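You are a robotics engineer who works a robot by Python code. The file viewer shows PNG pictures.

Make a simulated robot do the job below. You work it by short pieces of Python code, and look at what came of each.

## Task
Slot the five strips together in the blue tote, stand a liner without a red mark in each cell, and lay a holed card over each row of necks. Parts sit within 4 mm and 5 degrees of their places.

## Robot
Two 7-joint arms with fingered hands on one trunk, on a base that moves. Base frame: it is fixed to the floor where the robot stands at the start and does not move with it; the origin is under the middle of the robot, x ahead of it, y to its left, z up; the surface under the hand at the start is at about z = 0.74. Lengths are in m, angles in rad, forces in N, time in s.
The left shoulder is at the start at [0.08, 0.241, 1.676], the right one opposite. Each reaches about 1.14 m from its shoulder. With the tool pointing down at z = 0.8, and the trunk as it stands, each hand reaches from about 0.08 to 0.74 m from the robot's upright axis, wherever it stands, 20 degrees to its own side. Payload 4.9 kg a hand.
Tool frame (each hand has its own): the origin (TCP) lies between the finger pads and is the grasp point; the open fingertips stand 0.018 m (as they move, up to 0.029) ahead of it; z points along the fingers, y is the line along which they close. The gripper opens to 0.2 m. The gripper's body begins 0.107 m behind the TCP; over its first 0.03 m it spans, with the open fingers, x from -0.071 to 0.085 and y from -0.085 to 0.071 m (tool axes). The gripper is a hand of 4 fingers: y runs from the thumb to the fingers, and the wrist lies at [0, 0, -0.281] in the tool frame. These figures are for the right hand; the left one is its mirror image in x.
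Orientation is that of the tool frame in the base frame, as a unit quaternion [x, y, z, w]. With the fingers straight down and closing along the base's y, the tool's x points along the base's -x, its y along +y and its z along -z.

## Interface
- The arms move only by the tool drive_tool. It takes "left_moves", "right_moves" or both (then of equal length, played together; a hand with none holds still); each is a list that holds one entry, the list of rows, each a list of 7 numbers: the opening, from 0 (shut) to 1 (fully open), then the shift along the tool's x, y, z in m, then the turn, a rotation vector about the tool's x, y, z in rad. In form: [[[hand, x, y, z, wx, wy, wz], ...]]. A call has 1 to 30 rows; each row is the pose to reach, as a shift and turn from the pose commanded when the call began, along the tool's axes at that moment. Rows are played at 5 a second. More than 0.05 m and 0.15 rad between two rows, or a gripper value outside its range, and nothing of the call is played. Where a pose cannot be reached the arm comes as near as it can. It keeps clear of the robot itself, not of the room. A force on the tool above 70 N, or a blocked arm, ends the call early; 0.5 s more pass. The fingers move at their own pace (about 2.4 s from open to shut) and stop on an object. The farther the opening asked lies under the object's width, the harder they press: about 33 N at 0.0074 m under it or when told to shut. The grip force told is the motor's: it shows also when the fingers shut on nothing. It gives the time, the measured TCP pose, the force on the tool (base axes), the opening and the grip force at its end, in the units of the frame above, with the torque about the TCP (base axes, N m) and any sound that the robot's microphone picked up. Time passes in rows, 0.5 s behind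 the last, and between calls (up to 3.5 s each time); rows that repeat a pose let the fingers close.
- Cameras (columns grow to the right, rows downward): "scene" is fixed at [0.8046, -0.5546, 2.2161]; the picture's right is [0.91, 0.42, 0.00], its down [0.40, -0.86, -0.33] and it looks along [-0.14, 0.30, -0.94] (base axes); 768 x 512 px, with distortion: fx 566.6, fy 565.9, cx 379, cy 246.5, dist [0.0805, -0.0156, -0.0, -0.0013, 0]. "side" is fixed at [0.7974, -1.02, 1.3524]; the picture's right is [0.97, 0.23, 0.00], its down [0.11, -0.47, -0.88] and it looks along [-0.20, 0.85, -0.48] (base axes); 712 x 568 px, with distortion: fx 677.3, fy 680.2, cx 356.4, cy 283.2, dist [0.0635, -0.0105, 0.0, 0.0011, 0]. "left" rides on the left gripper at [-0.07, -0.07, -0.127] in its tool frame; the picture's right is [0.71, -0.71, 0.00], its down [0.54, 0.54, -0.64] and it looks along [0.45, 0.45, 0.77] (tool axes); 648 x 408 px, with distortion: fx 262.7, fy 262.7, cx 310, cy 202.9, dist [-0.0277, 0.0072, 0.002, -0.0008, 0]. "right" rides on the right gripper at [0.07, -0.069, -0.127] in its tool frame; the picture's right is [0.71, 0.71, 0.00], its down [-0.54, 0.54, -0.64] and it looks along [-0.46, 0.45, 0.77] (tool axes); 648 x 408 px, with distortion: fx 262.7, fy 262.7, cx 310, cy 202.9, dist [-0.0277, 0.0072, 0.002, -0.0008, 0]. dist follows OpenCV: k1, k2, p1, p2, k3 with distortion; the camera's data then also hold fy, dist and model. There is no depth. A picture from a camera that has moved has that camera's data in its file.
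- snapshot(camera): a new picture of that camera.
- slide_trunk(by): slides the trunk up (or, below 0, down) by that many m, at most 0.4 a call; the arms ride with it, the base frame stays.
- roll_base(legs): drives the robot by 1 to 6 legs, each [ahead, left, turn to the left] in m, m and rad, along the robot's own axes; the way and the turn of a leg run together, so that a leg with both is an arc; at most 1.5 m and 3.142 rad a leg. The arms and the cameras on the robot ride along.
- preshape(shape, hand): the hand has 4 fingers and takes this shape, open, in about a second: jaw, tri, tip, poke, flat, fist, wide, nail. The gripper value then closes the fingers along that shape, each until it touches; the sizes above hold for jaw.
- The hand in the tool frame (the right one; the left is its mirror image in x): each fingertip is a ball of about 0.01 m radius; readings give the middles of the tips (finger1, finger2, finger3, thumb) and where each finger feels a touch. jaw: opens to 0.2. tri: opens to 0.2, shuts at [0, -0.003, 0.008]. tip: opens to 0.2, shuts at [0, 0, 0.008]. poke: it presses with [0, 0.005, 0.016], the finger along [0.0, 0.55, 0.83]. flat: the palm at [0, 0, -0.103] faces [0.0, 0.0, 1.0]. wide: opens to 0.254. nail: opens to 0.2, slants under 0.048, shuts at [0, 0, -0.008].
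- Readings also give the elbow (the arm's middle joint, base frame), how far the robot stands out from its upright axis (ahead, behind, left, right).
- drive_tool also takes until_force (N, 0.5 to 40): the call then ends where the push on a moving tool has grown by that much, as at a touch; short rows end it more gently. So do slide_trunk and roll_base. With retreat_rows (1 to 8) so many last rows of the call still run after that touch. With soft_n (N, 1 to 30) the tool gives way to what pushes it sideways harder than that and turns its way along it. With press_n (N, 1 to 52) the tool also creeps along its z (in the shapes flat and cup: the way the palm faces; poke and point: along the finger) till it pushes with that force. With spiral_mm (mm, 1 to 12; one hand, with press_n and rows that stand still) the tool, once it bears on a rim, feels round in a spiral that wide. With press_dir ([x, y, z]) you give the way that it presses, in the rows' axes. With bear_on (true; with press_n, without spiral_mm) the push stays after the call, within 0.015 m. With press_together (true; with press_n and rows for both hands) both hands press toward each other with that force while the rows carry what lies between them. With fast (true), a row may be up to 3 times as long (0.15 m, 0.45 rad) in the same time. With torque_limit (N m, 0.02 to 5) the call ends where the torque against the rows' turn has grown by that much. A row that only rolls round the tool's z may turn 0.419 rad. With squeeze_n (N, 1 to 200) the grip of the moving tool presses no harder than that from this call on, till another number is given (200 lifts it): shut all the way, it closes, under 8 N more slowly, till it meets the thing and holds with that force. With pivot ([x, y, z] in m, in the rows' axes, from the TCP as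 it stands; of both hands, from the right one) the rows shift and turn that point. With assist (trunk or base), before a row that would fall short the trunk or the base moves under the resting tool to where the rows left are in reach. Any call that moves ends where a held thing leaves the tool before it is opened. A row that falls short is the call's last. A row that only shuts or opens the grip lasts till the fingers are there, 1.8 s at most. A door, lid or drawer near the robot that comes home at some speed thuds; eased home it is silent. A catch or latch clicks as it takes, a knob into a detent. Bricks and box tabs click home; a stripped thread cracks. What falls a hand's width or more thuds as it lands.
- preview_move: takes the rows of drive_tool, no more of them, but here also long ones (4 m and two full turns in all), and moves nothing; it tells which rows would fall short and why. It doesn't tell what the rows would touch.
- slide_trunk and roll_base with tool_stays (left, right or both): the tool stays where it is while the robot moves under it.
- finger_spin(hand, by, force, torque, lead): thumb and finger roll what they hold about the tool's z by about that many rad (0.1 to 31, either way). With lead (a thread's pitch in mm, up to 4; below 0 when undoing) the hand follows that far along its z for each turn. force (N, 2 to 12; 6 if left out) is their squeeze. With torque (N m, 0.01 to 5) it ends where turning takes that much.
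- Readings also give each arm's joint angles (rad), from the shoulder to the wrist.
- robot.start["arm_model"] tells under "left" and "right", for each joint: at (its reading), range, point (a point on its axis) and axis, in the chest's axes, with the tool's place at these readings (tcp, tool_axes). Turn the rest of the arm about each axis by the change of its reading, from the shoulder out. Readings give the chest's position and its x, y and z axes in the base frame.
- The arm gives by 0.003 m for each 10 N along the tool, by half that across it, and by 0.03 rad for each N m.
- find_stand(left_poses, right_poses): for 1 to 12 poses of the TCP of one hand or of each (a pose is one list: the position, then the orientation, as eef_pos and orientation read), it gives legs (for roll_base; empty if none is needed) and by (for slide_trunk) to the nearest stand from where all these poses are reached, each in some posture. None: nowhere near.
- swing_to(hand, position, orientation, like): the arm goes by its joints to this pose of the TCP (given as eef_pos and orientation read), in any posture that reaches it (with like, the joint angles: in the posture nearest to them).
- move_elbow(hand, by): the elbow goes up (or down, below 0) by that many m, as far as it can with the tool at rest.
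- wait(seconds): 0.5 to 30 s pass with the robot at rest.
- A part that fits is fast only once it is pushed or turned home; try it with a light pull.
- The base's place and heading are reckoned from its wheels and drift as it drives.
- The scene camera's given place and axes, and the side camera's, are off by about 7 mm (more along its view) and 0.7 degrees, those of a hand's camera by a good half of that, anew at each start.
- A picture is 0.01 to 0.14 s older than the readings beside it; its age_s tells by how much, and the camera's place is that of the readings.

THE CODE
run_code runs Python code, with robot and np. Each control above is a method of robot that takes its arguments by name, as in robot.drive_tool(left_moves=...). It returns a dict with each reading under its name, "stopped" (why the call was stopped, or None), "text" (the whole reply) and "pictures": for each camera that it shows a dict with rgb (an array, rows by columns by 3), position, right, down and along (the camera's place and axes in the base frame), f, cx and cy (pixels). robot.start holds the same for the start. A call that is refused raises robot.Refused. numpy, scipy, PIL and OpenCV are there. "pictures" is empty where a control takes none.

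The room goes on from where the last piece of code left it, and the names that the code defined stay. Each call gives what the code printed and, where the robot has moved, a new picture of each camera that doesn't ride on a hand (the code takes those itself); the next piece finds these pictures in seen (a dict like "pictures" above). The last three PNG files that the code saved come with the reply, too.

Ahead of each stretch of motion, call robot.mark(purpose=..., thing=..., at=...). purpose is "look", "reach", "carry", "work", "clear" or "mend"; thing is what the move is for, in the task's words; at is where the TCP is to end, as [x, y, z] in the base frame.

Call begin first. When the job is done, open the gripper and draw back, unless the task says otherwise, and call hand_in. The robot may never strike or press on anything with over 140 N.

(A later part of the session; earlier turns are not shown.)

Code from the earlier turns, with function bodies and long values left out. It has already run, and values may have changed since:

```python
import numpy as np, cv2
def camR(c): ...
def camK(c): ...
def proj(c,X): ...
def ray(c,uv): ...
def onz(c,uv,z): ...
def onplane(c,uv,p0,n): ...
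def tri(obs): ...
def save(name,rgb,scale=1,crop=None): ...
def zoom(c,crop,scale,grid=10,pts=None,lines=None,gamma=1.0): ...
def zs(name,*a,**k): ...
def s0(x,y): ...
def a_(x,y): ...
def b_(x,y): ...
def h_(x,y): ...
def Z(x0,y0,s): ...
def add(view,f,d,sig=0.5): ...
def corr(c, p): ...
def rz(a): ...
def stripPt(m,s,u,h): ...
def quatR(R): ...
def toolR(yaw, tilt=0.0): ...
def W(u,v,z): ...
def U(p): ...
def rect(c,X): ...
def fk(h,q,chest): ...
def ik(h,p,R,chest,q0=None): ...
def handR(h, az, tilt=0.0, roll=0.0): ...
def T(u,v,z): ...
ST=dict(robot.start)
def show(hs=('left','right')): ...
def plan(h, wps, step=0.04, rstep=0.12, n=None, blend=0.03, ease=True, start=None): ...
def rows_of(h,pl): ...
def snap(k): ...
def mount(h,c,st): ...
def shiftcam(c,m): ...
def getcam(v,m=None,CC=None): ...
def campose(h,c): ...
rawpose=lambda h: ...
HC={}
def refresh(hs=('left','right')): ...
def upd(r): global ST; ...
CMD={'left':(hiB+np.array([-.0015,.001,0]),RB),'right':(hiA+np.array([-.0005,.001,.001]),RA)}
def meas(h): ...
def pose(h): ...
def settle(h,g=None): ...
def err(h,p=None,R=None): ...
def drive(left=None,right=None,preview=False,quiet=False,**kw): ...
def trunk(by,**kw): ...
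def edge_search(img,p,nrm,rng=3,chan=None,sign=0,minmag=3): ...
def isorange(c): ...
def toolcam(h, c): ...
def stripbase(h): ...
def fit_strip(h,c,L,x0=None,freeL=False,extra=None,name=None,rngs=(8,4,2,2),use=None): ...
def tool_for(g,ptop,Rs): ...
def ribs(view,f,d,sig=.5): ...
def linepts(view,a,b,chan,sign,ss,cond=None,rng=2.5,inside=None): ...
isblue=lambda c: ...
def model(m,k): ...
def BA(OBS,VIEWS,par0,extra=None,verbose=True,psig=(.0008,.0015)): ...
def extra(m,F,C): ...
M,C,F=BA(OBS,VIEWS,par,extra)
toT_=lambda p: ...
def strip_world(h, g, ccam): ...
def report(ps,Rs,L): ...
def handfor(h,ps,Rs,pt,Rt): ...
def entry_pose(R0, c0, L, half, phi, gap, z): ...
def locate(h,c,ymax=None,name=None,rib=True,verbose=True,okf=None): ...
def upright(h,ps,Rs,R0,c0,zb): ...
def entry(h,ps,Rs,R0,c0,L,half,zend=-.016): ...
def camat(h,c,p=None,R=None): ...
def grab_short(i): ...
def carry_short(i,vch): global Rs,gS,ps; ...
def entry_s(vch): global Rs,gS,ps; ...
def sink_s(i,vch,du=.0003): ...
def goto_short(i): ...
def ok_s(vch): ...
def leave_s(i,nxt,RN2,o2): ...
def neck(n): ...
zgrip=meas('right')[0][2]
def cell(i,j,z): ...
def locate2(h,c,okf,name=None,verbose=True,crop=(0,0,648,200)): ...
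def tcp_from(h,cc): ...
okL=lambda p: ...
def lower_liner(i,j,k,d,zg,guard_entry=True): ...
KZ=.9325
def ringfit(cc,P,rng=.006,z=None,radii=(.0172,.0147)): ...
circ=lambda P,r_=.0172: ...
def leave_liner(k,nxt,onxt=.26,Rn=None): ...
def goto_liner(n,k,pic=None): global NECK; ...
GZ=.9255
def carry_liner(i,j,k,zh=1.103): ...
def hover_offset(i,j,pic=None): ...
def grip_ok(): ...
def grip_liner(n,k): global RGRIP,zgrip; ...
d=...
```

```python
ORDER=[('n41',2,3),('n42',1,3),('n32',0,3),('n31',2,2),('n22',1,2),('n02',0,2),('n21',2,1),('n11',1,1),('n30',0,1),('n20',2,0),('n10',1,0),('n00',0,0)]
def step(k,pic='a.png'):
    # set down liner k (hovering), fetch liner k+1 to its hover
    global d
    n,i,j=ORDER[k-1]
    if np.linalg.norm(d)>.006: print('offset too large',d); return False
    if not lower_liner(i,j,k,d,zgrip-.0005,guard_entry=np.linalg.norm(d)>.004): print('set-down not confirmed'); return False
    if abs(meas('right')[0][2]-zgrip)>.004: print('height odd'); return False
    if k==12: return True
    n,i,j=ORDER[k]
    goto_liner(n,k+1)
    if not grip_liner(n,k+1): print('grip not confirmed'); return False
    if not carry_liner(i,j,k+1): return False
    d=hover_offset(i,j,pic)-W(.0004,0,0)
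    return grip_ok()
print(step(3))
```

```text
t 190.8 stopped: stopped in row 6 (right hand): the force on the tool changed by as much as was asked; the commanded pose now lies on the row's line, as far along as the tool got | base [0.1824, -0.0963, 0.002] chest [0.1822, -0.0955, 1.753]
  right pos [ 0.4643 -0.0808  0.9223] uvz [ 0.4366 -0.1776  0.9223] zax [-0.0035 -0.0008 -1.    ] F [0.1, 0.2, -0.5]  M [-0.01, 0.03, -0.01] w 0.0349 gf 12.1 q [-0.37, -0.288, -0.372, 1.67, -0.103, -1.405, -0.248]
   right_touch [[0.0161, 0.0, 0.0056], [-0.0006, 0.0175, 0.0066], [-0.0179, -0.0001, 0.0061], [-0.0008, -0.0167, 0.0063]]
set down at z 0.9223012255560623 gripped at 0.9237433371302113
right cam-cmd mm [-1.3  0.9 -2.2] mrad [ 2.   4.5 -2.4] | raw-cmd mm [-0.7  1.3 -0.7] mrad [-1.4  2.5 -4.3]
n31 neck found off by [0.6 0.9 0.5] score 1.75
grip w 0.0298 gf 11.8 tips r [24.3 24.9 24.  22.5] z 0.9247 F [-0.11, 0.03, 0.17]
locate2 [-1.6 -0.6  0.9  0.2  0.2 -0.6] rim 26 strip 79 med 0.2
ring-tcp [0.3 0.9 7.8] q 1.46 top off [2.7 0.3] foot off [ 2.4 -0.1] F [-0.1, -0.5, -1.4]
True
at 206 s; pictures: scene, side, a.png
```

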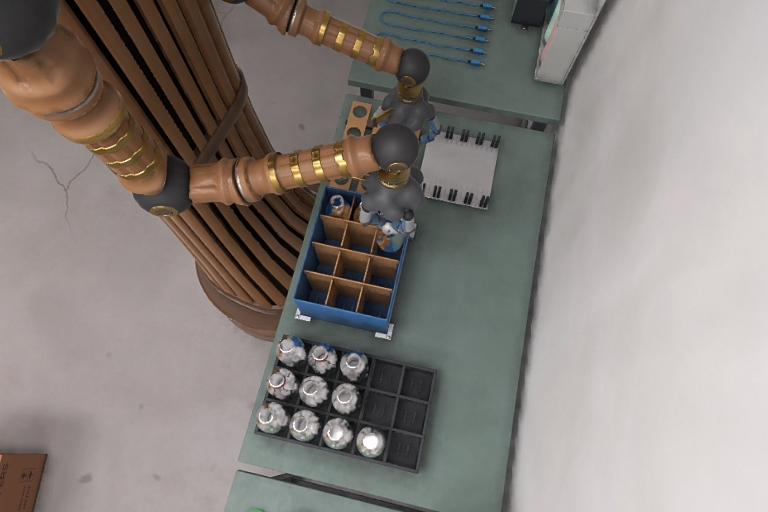

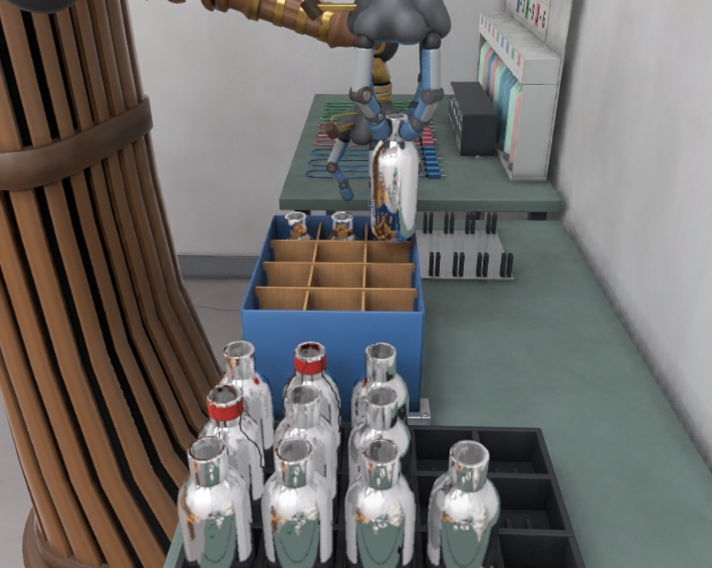

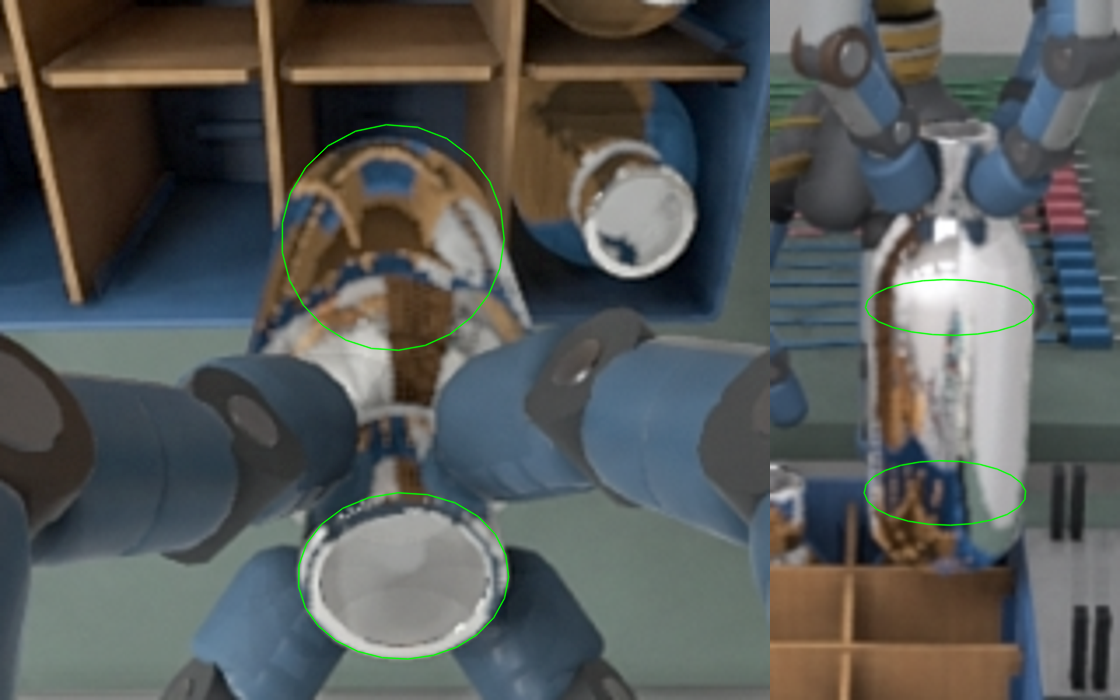

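```python
HOFF=W(-.0012,0,0)
ok=step(4,'a.png') and step(5,'b.png'); print(ok)
```

```text
t 210.2 stopped: stopped in row 5 (right hand): the force on the tool changed by as much as was asked; the commanded pose now lies on the row's line, as far along as the tool got | base [0.1824, -0.0963, 0.002] chest [0.1858, -0.0969, 1.7535]
  right pos [ 0.6276 -0.1246  0.9235] uvz [ 0.5868 -0.255   0.9235] zax [-0.0033 -0.0013 -1.    ] F [-0.4, -0.9, -0.5]  M [0.0, 0.01, -0.02] w 0.0304 gf 12.2 q [-0.391, -0.052, -0.127, 1.482, -0.005, -1.433, -0.475]
   right_touch [[0.0163, 0.0011, 0.0083], [0.0001, 0.0173, 0.0086], [-0.0169, 0.001, 0.0082], [-0.0006, -0.016, 0.0071]]
set down at z 0.9235313084844898 gripped at 0.9242068610354623
right cam-cmd mm [ 1.9  0.7 -0.7] mrad [ 3.2  3.7 -2.3] | raw-cmd mm [ 0.9  0.7 -0. ] mrad [-0.8  4.4 -4.3]
n22 neck found off by [-0.3  0.3  0.5] score 1.71
grip w 0.0368 gf 12.1 tips r [23.9 24.4 25.1 24.3] z 0.9256 F [-0.22, 0.01, 0.02]
locate2 [-1.6  0.3 -0.1 -0.1 -0.1 -0.7] rim 26 strip 80 med 0.2
ring-tcp [-0.  -0.9  6.9] q 1.45 top off [-1.6 -3.4] foot off [-1.6 -3.6] F [0.6, -0.2, -1.3]
t 229.8 stopped: stopped in row 6 (right hand): the force on the tool changed by as much as was asked; the commanded pose now lies on the row's line, as far along as the tool got | base [0.1824, -0.0963, 0.002] chest [0.185, -0.0961, 1.7539]
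  right pos [ 0.555  -0.1358  0.9233] uvz [ 0.5135 -0.2505  0.9233] zax [-0.0029 -0.0015 -1.    ] F [0.1, -1.7, -0.9]  M [0.0, 0.0, 0.01] w 0.0368 gf 12.1 q [-0.347, -0.202, -0.197, 1.623, -0.038, -1.426, -0.447]
   right_touch [[0.0155, -0.0011, 0.0055], [-0.0003, 0.0168, 0.0072], [-0.0178, -0.0011, 0.0062], [-0.0014, -0.0185, 0.0067]]
set down at z 0.9232870557393165 gripped at 0.9251188642135244
right cam-cmd mm [ 0.4 -0.1 -0.2] mrad [ 0.6  3.1 -2.6] | raw-cmd mm [-0.7  1.7  2.6] mrad [-1.4  2.5 -4.3]
n02 neck found off by [1.5 0.9 0.5] score 1.63
grip w 0.0345 gf 11.5 tips r [23.8 24.7 22.6 23.6] z 0.9239 F [0.13, -0.11, -0.06]
locate2 [-2.1 -0.2  0.2  0.1 -0.3 -0. ] rim 15 strip 12 med 0.13
ring-tcp [0.3 0.  8.6] q 1.47 top off [0.3 0.8] foot off [0.1 0.8] F [-1.1, 0.6, -0.9]
True
at 244 s; pictures: scene, side, a.png, b.png
```

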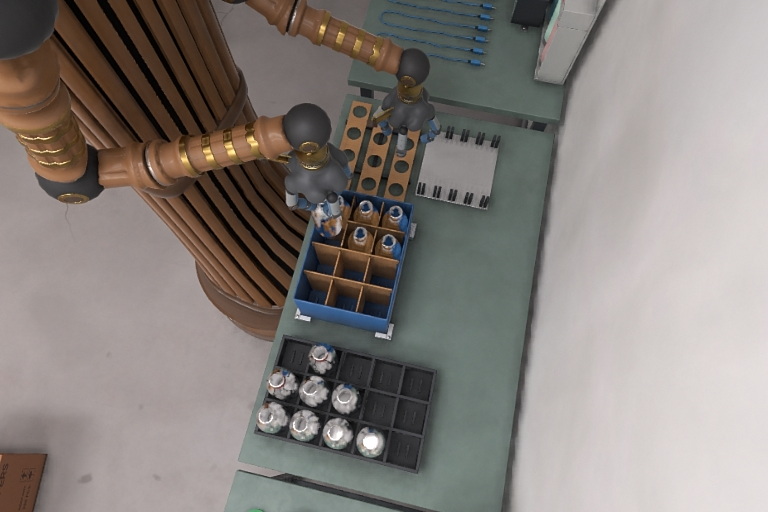

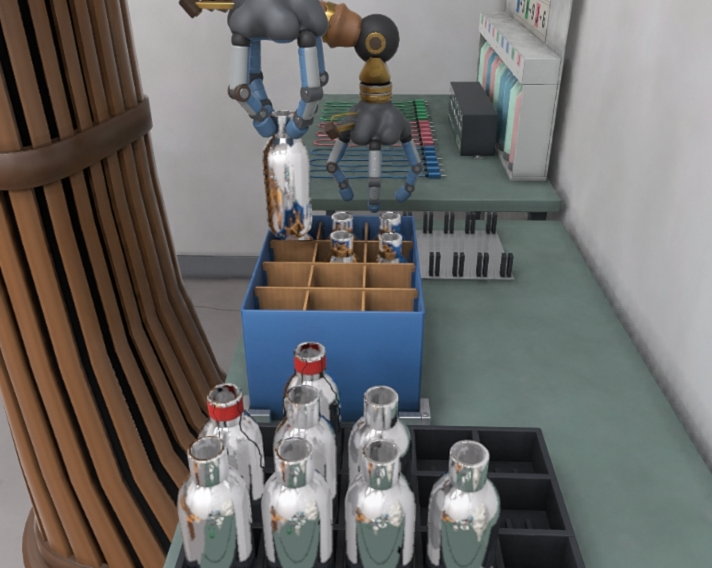

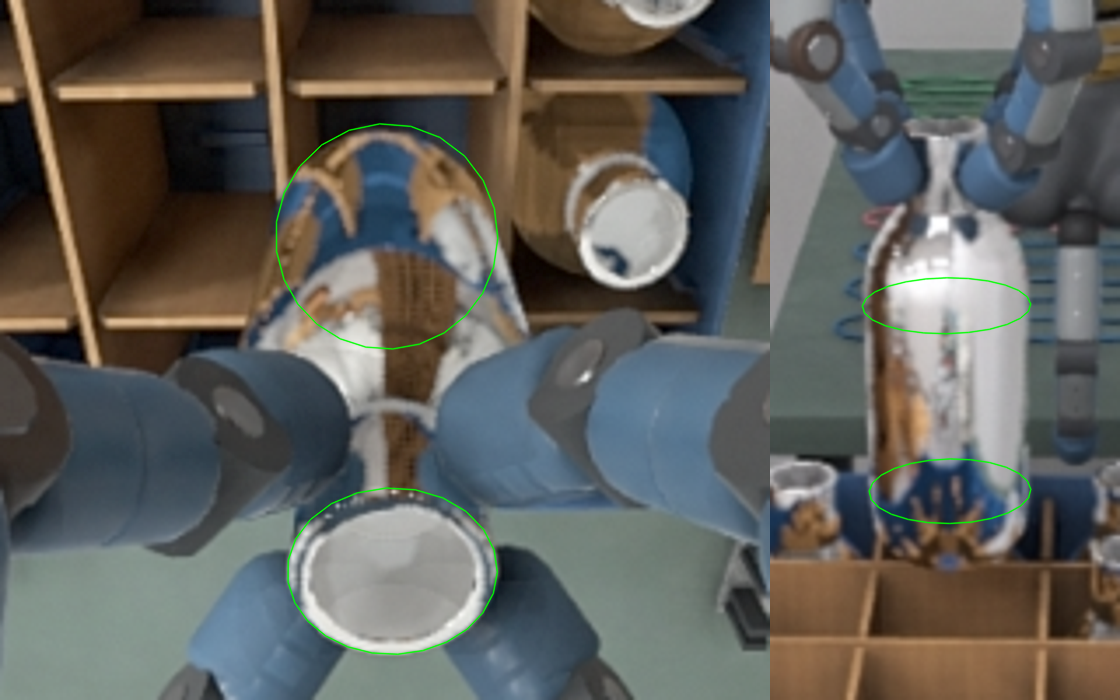

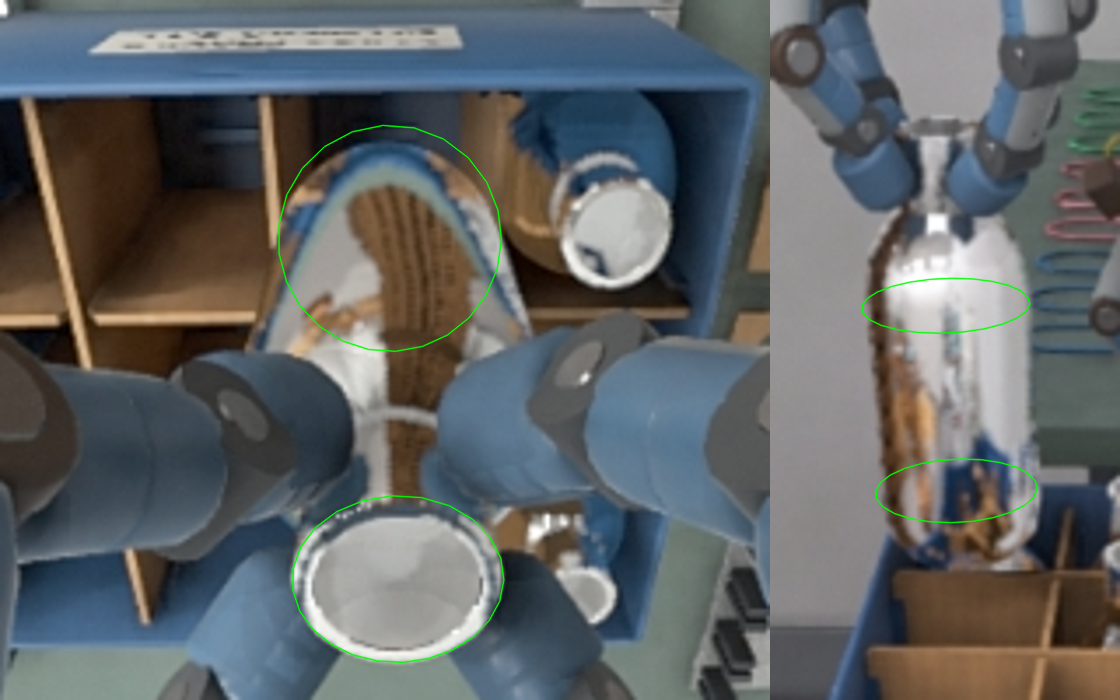

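```python
_ho=hover_offset
def hover_offset(i,j,pic=None):
    dd=_ho(i,j,pic); lag=meas('right')[0]-CMD['right'][0]; print('   reading-cmd',np.round(U(lag)*1e3,1))
    return dd*.75
HOFF=W(-.0006,.0005,0)
d=d+W(.001,0,0)
ok=step(6,'a.png') and step(7,'b.png'); print(ok)
```

```text
t 248.0 stopped: stopped in row 6 (right hand): the force on the tool changed by as much as was asked; the commanded pose now lies on the row's line, as far along as the tool got | base [0.1824, -0.0963, 0.002] chest [0.1833, -0.0966, 1.7539]
  right pos [ 0.4797 -0.1563  0.9228] uvz [ 0.4356 -0.2545  0.9228] zax [-0.003  -0.0003 -1.    ] F [0.2, 0.0, -0.1]  M [-0.02, -0.01, 0.0] w 0.0349 gf 12.1 q [-0.353, -0.367, -0.209, 1.742, -0.073, -1.386, -0.431]
   right_touch [[0.0167, 0.0001, 0.0073], [-0.0009, 0.018, 0.0066], [-0.018, -0.0002, 0.007], [-0.0013, -0.0156, 0.006]]
set down at z 0.9228356867964117 gripped at 0.9233671850718393
right cam-cmd mm [ 1.4 -0.1 -2.9] mrad [ 1.9  6.  -4.3] | raw-cmd mm [ 1.   2.3 -0. ] mrad [-0.2  6.3 -2.4]
n21 neck found off by [1.5 1.2 0.5] score 1.75
grip w 0.0324 gf 12.0 tips r [24.2 24.2 23.1 22.5] z 0.9238 F [0.1, 0.03, 0.06]
locate2 [-1.1 -0.6  0.9  0.3 -0.5  0.1] rim 20 strip 80 med 0.24
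ring-tcp [0.9 1.8 8.7] q 1.52 top off [2.6 2.9] foot off [2.5 2.5] F [0.2, -0.5, -1.0]
   reading-cmd [ 2.7  1.8 -1.3]
t 266.1 stopped: stopped in row 5 (right hand): the force on the tool changed by as much as was asked; the commanded pose now lies on the row's line, as far along as the tool got | base [0.1824, -0.0963, 0.002] chest [0.1842, -0.0963, 1.7539]
  right pos [ 0.6452 -0.199   0.923 ] uvz [ 0.5882 -0.3314  0.923 ] zax [-0.0037 -0.0005 -1.    ] F [0.1, 0.7, -1.2]  M [-0.01, 0.04, -0.04] w 0.0318 gf 12.3 q [-0.372, -0.087, 0.023, 1.517, 0.003, -1.431, -0.644]
   right_touch [[0.0163, 0.0016, 0.0066], [-0.0001, 0.019, 0.0067], [-0.0173, 0.0024, 0.0077], [0.0005, -0.0158, 0.0065]]
set down at z 0.9230358227185522 gripped at 0.9232725974572984
right cam-cmd mm [ 1.8 -1.7 -1.4] mrad [ 2.3  4.2 -0.4] | raw-cmd mm [ 1.5 -0.2  0.8] mrad [ 1.7  5.8 -2.4]
n11 neck found off by [0.  0.3 0.5] score 1.69
grip w 0.0358 gf 11.7 tips r [23.  24.  24.3 24.2] z 0.9256 F [-0.27, 0.03, -0.08]
locate2 [-1.9 -0.1 -0.6  0.5 -0.5 -0.5] rim 13 strip 80 med 0.19
ring-tcp [ 0.  -1.2  6.9] q 1.42 top off [-0.1 -2.4] foot off [-0.5 -2.6] F [-0.1, 0.0, -2.0]
   reading-cmd [1.1 0.3 0.2]
True
at 279 s; pictures: scene, side, a.png, b.png
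```

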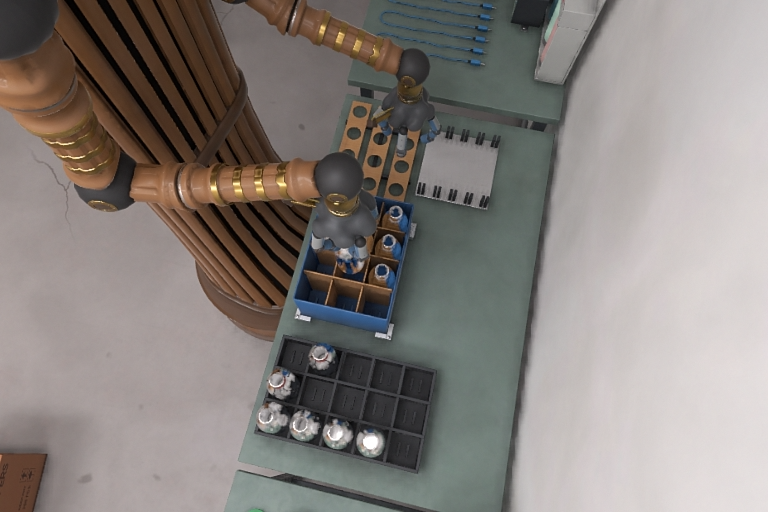

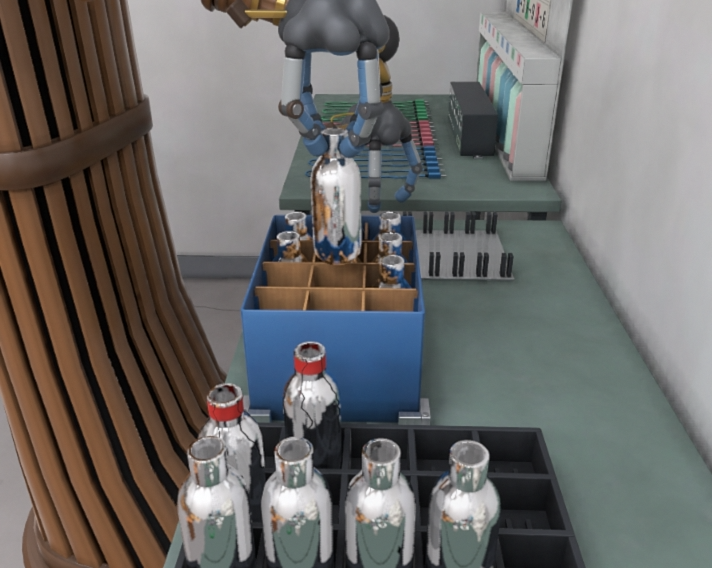

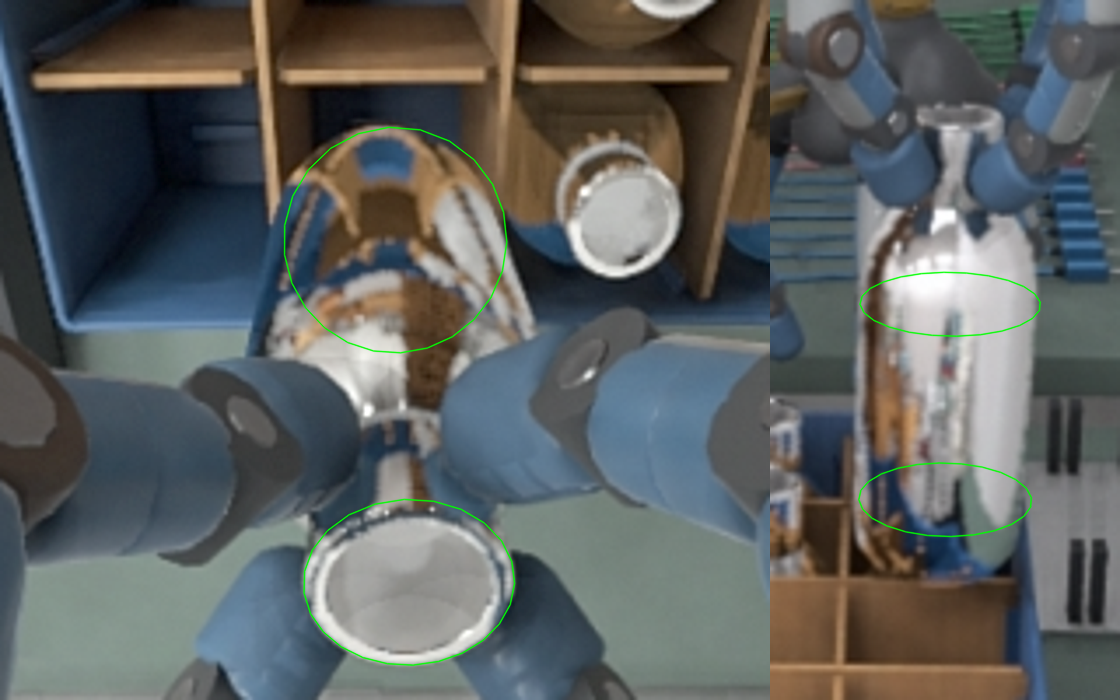

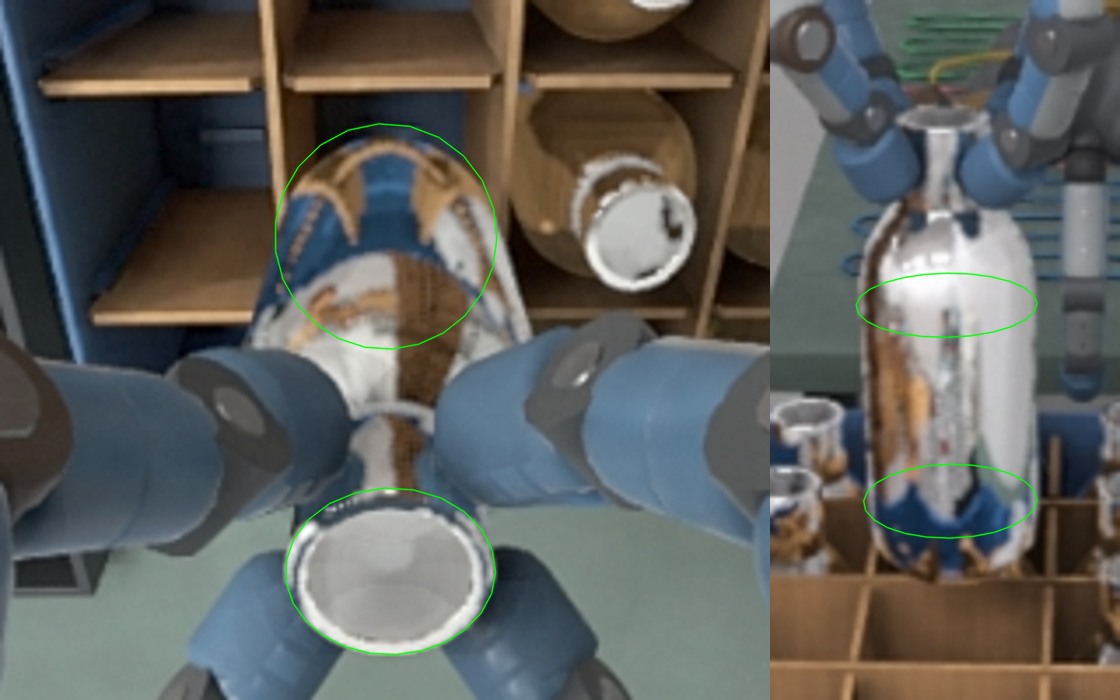

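```python
d=d+W(.001,0,0)
ok=step(8,'a.png') and step(9,'b.png'); print(ok)
```

```text
t 283.6 stopped: stopped in row 6 (right hand): the force on the tool changed by as much as was asked; the commanded pose now lies on the row's line, as far along as the tool got | base [0.1824, -0.0963, 0.002] chest [0.1847, -0.0963, 1.7538]
  right pos [ 0.571  -0.2115  0.9229] uvz [ 0.5131 -0.3279  0.9229] zax [-0.0046 -0.001  -1.    ] F [-0.4, 0.1, -0.4]  M [0.0, 0.01, -0.01] w 0.0357 gf 11.8 q [-0.314, -0.248, -0.052, 1.665, -0.012, -1.419, -0.627]
   right_touch [[0.0161, 0.0002, 0.0053], [-0.0006, 0.0169, 0.0066], [-0.0184, -0.0003, 0.0064], [-0.0008, -0.0165, 0.0059]]
set down at z 0.9229079270674675 gripped at 0.9250607036157643
right cam-cmd mm [ 0.9 -2.7 -0.8] mrad [ 2.7  5.2 -1.8] | raw-cmd mm [ 0.2 -1.8  1.9] mrad [-0.2  6.3 -2.4]
n30 neck found off by [0.6 0.6 0.5] score 1.82
grip w 0.0355 gf 12.2 tips r [24.  23.8 24.7 23.9] z 0.9252 F [0.03, 0.0, 0.1]
locate2 [-0.4 -0.1  0.2  0.1 -0.5 -0.2] rim 9 strip 12 med 0.18
ring-tcp [-0.3 -0.9  7.3] q 1.49 top off [-0.8 -1.3] foot off [-0.8 -1.4] F [0.2, -0.6, -1.2]
   reading-cmd [-0.  -0.5  1.4]
t 304.0 stopped: stopped in row 5 (right hand): the force on the tool changed by as much as was asked; the commanded pose now lies on the row's line, as far along as the tool got | base [0.1824, -0.0963, 0.002] chest [0.184, -0.0953, 1.7537]
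  right pos [ 0.4982 -0.2283  0.923 ] uvz [ 0.4384 -0.3289  0.923 ] zax [-0.0034 -0.001  -1.    ] F [0.7, 0.0, -0.4]  M [0.0, -0.05, 0.03] w 0.0355 gf 12.5 q [-0.284, -0.407, -0.084, 1.78, -0.033, -1.377, -0.625]
   right_touch [[0.0163, -0.0004, 0.0061], [0.0001, 0.0176, 0.0056], [-0.017, 0.0003, 0.0057], [-0.0001, -0.0174, 0.0072]]
set down at z 0.9229515638249075 gripped at 0.9247373276363532
right cam-cmd mm [0.1 0.1 1.1] mrad [ 0.3  5.  -3.4] | raw-cmd mm [-0.8  0.   2.2] mrad [ 1.7  5.8 -2.4]
n20 neck found off by [ 1.2 -0.3  0.5] score 1.75
grip w 0.035 gf 8.9 tips r [24.5 22.9 24.3 25.2] z 0.9253 F [0.13, 0.12, 0.06]
locate2 [-0.9 -1.3  1.1  0.2 -0.8 -0.3] rim 19 strip 90 med 0.2
ring-tcp [-0.3 -0.3  7.2] q 1.45 top off [ 2.5 -2.4] foot off [ 2.4 -2.5] F [-0.3, -1.4, -1.3]
   reading-cmd [ 3.6 -1.6  2.8]
True
at 318 s; pictures: scene, side, a.png, b.png
```

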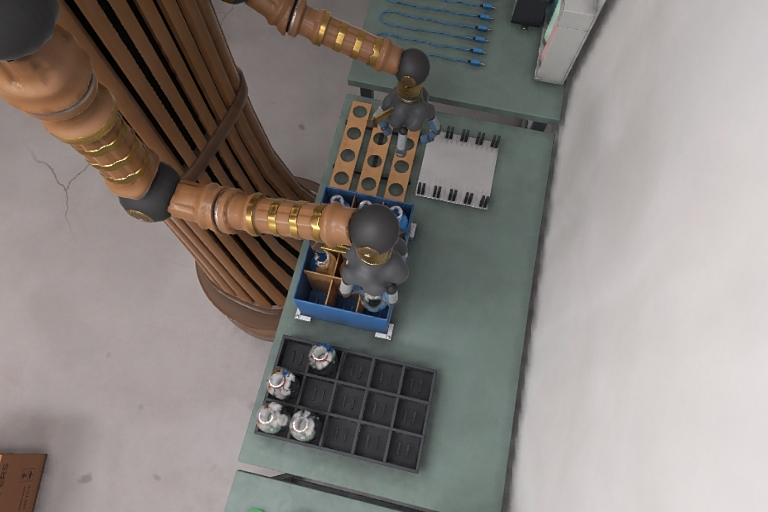

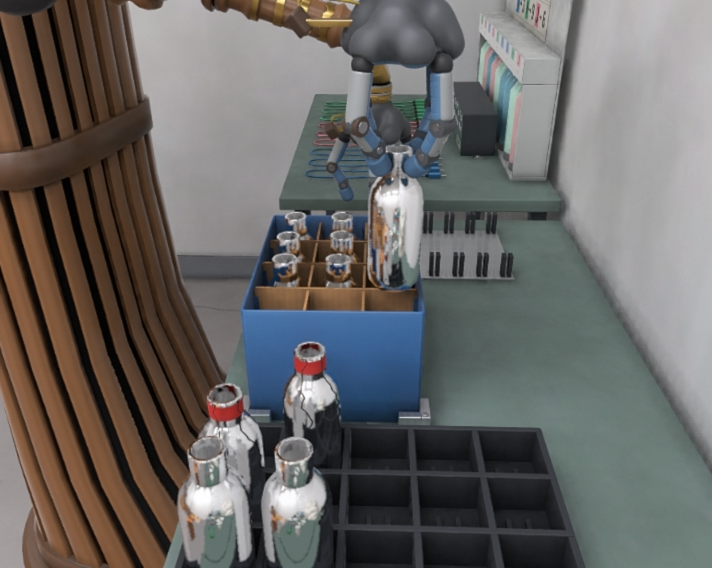

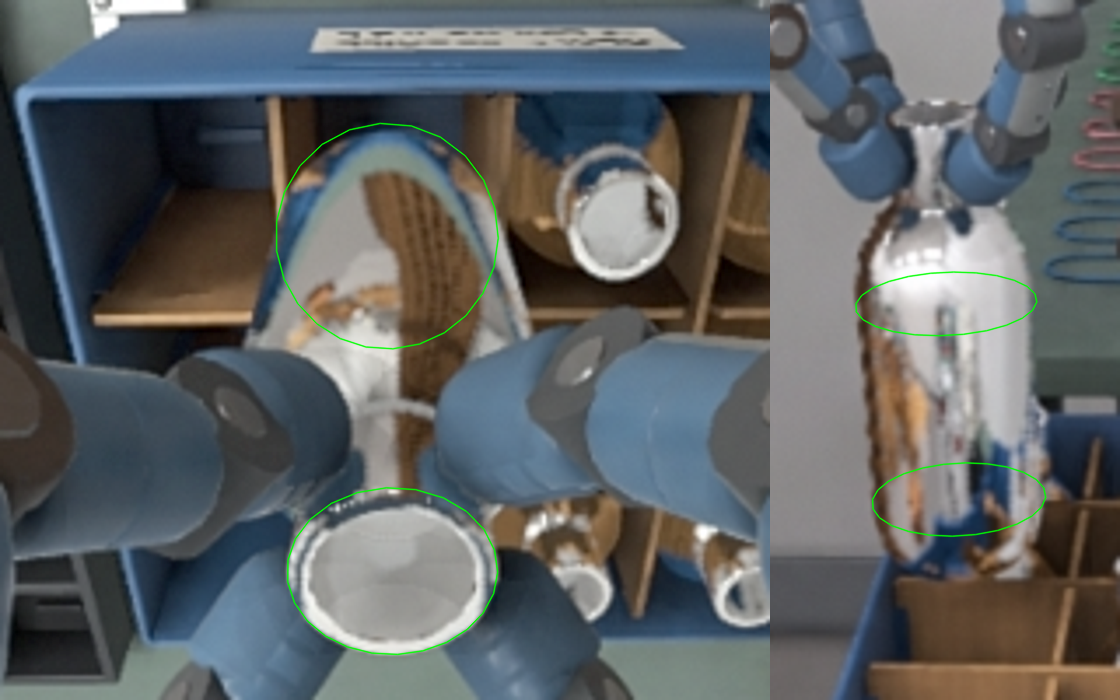

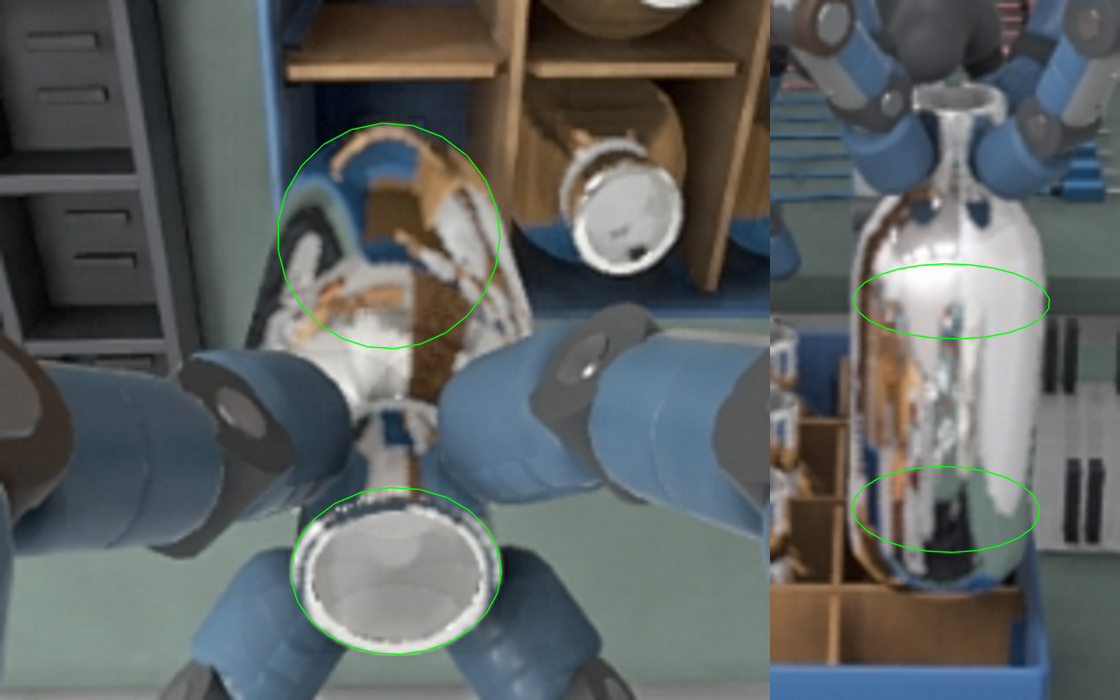

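```python
ok=step(10,'a.png') and step(11,'b.png'); print(ok)
```

```text
t 322.9 stopped: stopped in row 6 (right hand): the force on the tool changed by as much as was asked; the commanded pose now lies on the row's line, as far along as the tool got | base [0.1824, -0.0963, 0.002] chest [0.1851, -0.0967, 1.7534]
  right pos [ 0.657  -0.2689  0.9237] uvz [ 0.5849 -0.4022  0.9237] zax [-0.0032 -0.0004 -1.    ] F [0.3, 0.6, -0.8]  M [0.02, 0.02, -0.04] w 0.0359 gf 12.3 q [-0.319, -0.101, 0.134, 1.531, 0.014, -1.433, -0.81]
   right_touch [[0.0169, -0.0002, 0.0063], [-0.0006, 0.0174, 0.0064], [-0.0168, -0.0018, 0.0064], [0.0002, -0.0172, 0.0062]]
set down at z 0.9237256876580938 gripped at 0.9247579929957014
right cam-cmd mm [-0.3  0.8 -0.2] mrad [ 1.   3.3 -2.4] | raw-cmd mm [0.3 3.2 1.5] mrad [-0.8  4.4 -2.4]
n10 neck found off by [0.9 0.3 0.5] score 1.75
grip w 0.0288 gf 8.2 tips r [22.5 27.  23.7 22.6] z 0.9239 F [0.04, 0.14, 0.1]
locate2 [-0.9 -0.3 -0.7  0.5  0.2  0.4] rim 19 strip 94 med 0.22
ring-tcp [1.2 1.5 8.6] q 1.48 top off [2.6 2.7] foot off [2.4 2.5] F [0.9, 0.5, -1.4]
   reading-cmd [3.3 1.6 1.3]
t 341.6 stopped: stopped in row 5 (right hand): the force on the tool changed by as much as was asked; the commanded pose now lies on the row's line, as far along as the tool got | base [0.1824, -0.0963, 0.002] chest [0.1842, -0.0978, 1.7555]
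  right pos [ 0.5838 -0.2899  0.9235] uvz [ 0.509  -0.4072  0.9235] zax [-0.0043 -0.0001 -1.    ] F [-0.5, 0.5, -1.1]  M [0.0, 0.0, -0.03] w 0.029 gf 12.3 q [-0.274, -0.267, 0.091, 1.679, 0.024, -1.415, -0.812]
   right_touch [[0.0165, 0.002, 0.0066], [-0.0007, 0.0206, 0.0079], [-0.0183, 0.0017, 0.0071], [-0.0015, -0.0137, 0.0071]]
set down at z 0.9234966179304684 gripped at 0.9234319137512402
right cam-cmd mm [ 1.8 -2.2 -1.8] mrad [ 0.9  4.6 -2.7] | raw-cmd mm [ 1.2 -1.1 -0.7] mrad [-0.8  4.4 -2.4]
n00 neck found off by [1.8 0.3 0.5] score 1.79
grip w 0.0353 gf 12.6 tips r [24.1 24.1 23.8 24.4] z 0.9253 F [-0.03, -0.19, -0.01]
locate2 [-0.8  0.1 -0.2 -0.1 -0.2 -0. ] rim 9 strip 26 med 0.21
ring-tcp [-0.9 -0.6  7.2] q 1.47 top off [ 0.6 -0.3] foot off [ 0.4 -1. ] F [-0.3, 0.3, -1.7]
   reading-cmd [1.6 0.6 0.3]
True
at 355 s; pictures: scene, side, a.png, b.png
```

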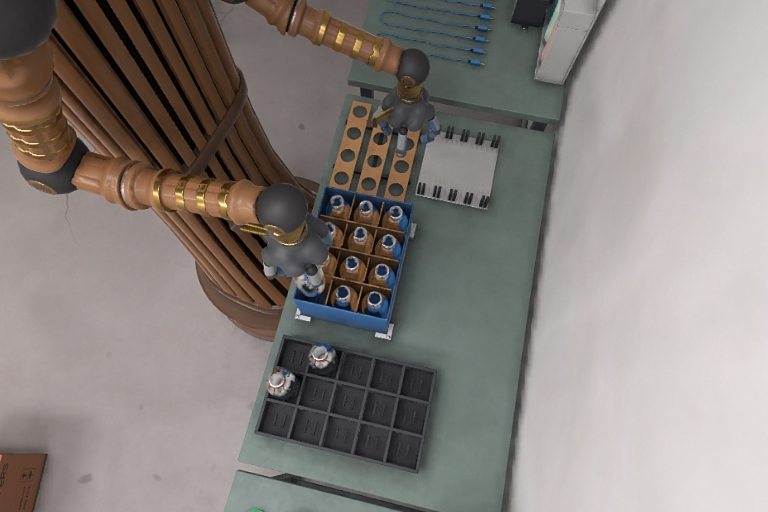

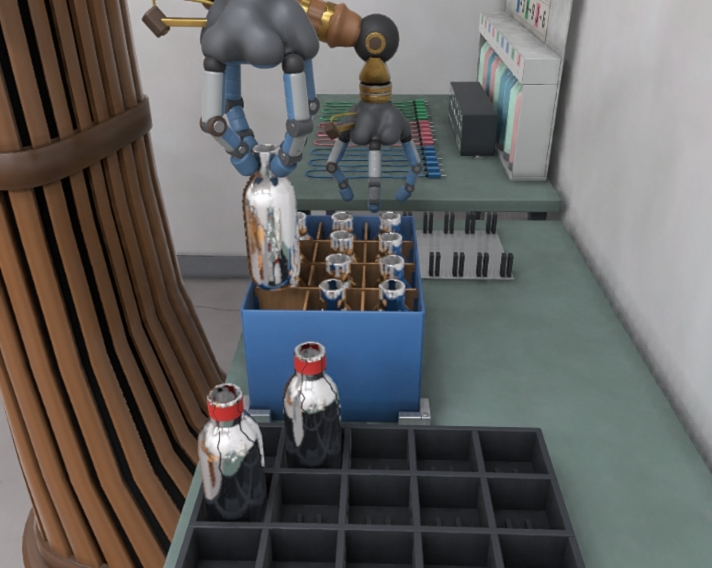

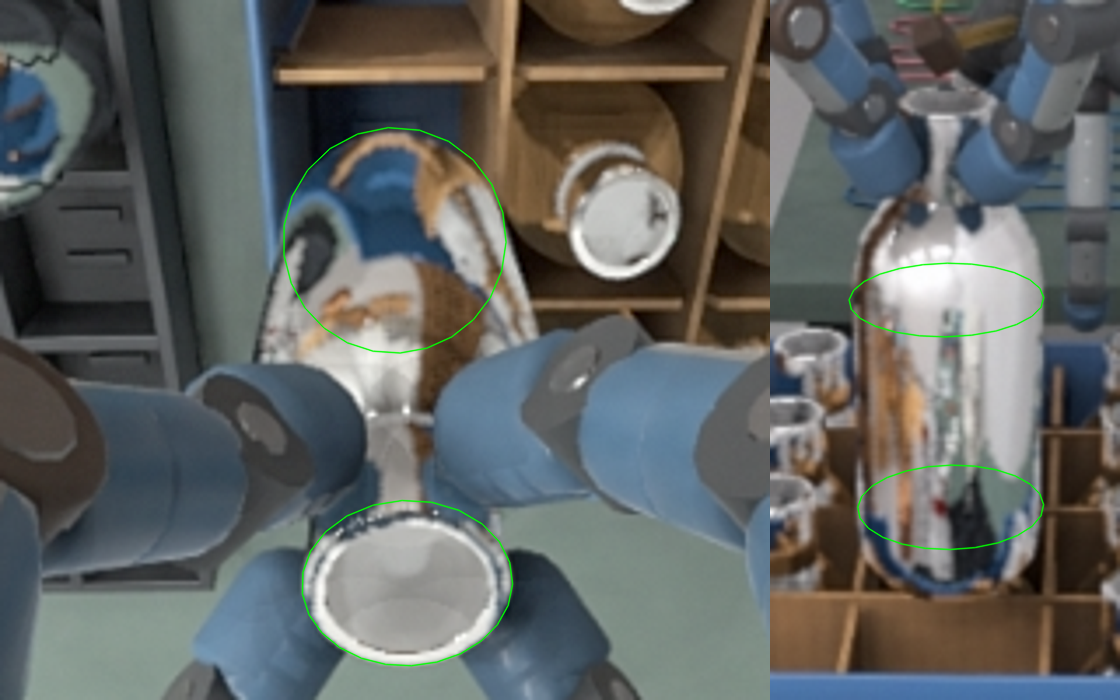

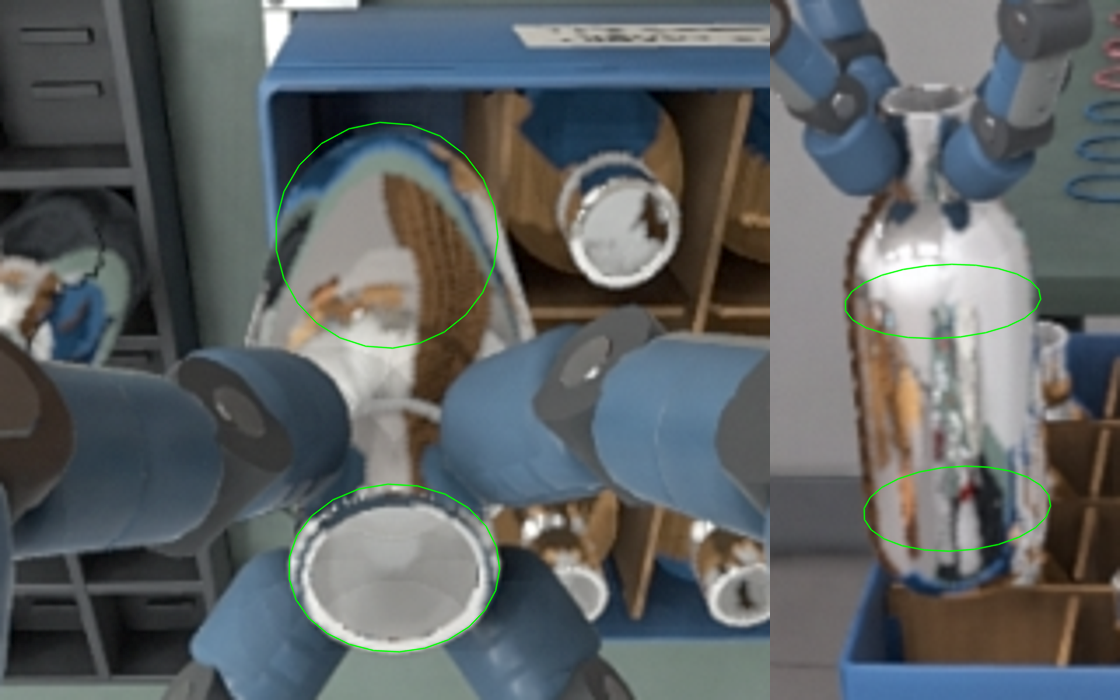

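```python
ok=step(12); print(ok)
if ok:
    parkR=W(.68,-.79,1.02)
    pr=leave_liner(12,parkR,onxt=.4)
    t=drive(right=pr,preview=True); print(t[:60])
    robot.mark(purpose='clear',thing='the filled tote',at=list(map(float,parkR)))
    r=drive(right=pr); show()
    SD9=snap('side'); SC9=snap('scene')
    zs('a.png',SD9,(235,195,435,325),6.5,gamma=.9,lines=[proj(getcam('SD'),circ(cell(i,j,KZ-.0005))) for i in range(3) for j in range(4)])
    zs('b.png',SC9,(285,180,425,345),7,gamma=.9,lines=[proj(getcam('SC'),circ(cell(i,j,KZ-.0005))) for i in range(3) for j in range(4)])
```

```text
t 359.8 stopped: stopped in row 5 (right hand): the force on the tool changed by as much as was asked; the commanded pose now lies on the row's line, as far along as the tool got | base [0.1824, -0.0963, 0.002] chest [0.1829, -0.0967, 1.7535]
  right pos [ 0.5118 -0.3018  0.9235] uvz [ 0.4361 -0.4035  0.9235] zax [-0.0042 -0.0009 -1.    ] F [0.5, -0.1, -1.4]  M [-0.01, 0.0, -0.02] w 0.0357 gf 11.5 q [-0.223, -0.421, 0.047, 1.789, 0.021, -1.372, -0.817]
   right_touch [[0.0174, -0.001, 0.0055], [-0.0004, 0.0159, 0.0067], [-0.0168, 0.0, 0.007], [0.0, -0.0178, 0.0073]]
set down at z 0.9235445203872829 gripped at 0.9247657279216835
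True
every row is in reach
right fingertips at the last pose, as 
right cam-cmd mm [-1.6 -2.1 -0.5] mrad [ 1.   7.  -2.6] | raw-cmd mm [-1.8 -1.7  0.7] mrad [ 1.7  5.8 -2.4]
t 365.3 stopped: None | base [0.1824, -0.0963, 0.002] chest [0.1868, -0.0983, 1.7553]
  left pos [0.5314 0.1965 0.87  ] uvz [0.561  0.0792 0.87  ] zax [-0. -0. -1.] F [-0.3, -0.2, -0.5]  M [0.01, 0.0, 0.0] w 0.0797 gf 0.2 q [0.164, -0.337, 0.021, 1.6, 0.005, -1.26, 0.028]
  right pos [ 0.8322 -0.6276  1.02  ] uvz [ 0.68 -0.79  1.02] zax [ 0.  0. -1.] F [0.0, 0.6, -0.1]  M [0.03, 0.0, 0.01] w 0.0793 gf 0.1 q [0.185, 0.468, 0.497, 1.082, -0.218, -1.506, -1.614]
at 365 s; pictures: scene, side, a.png, b.png
```

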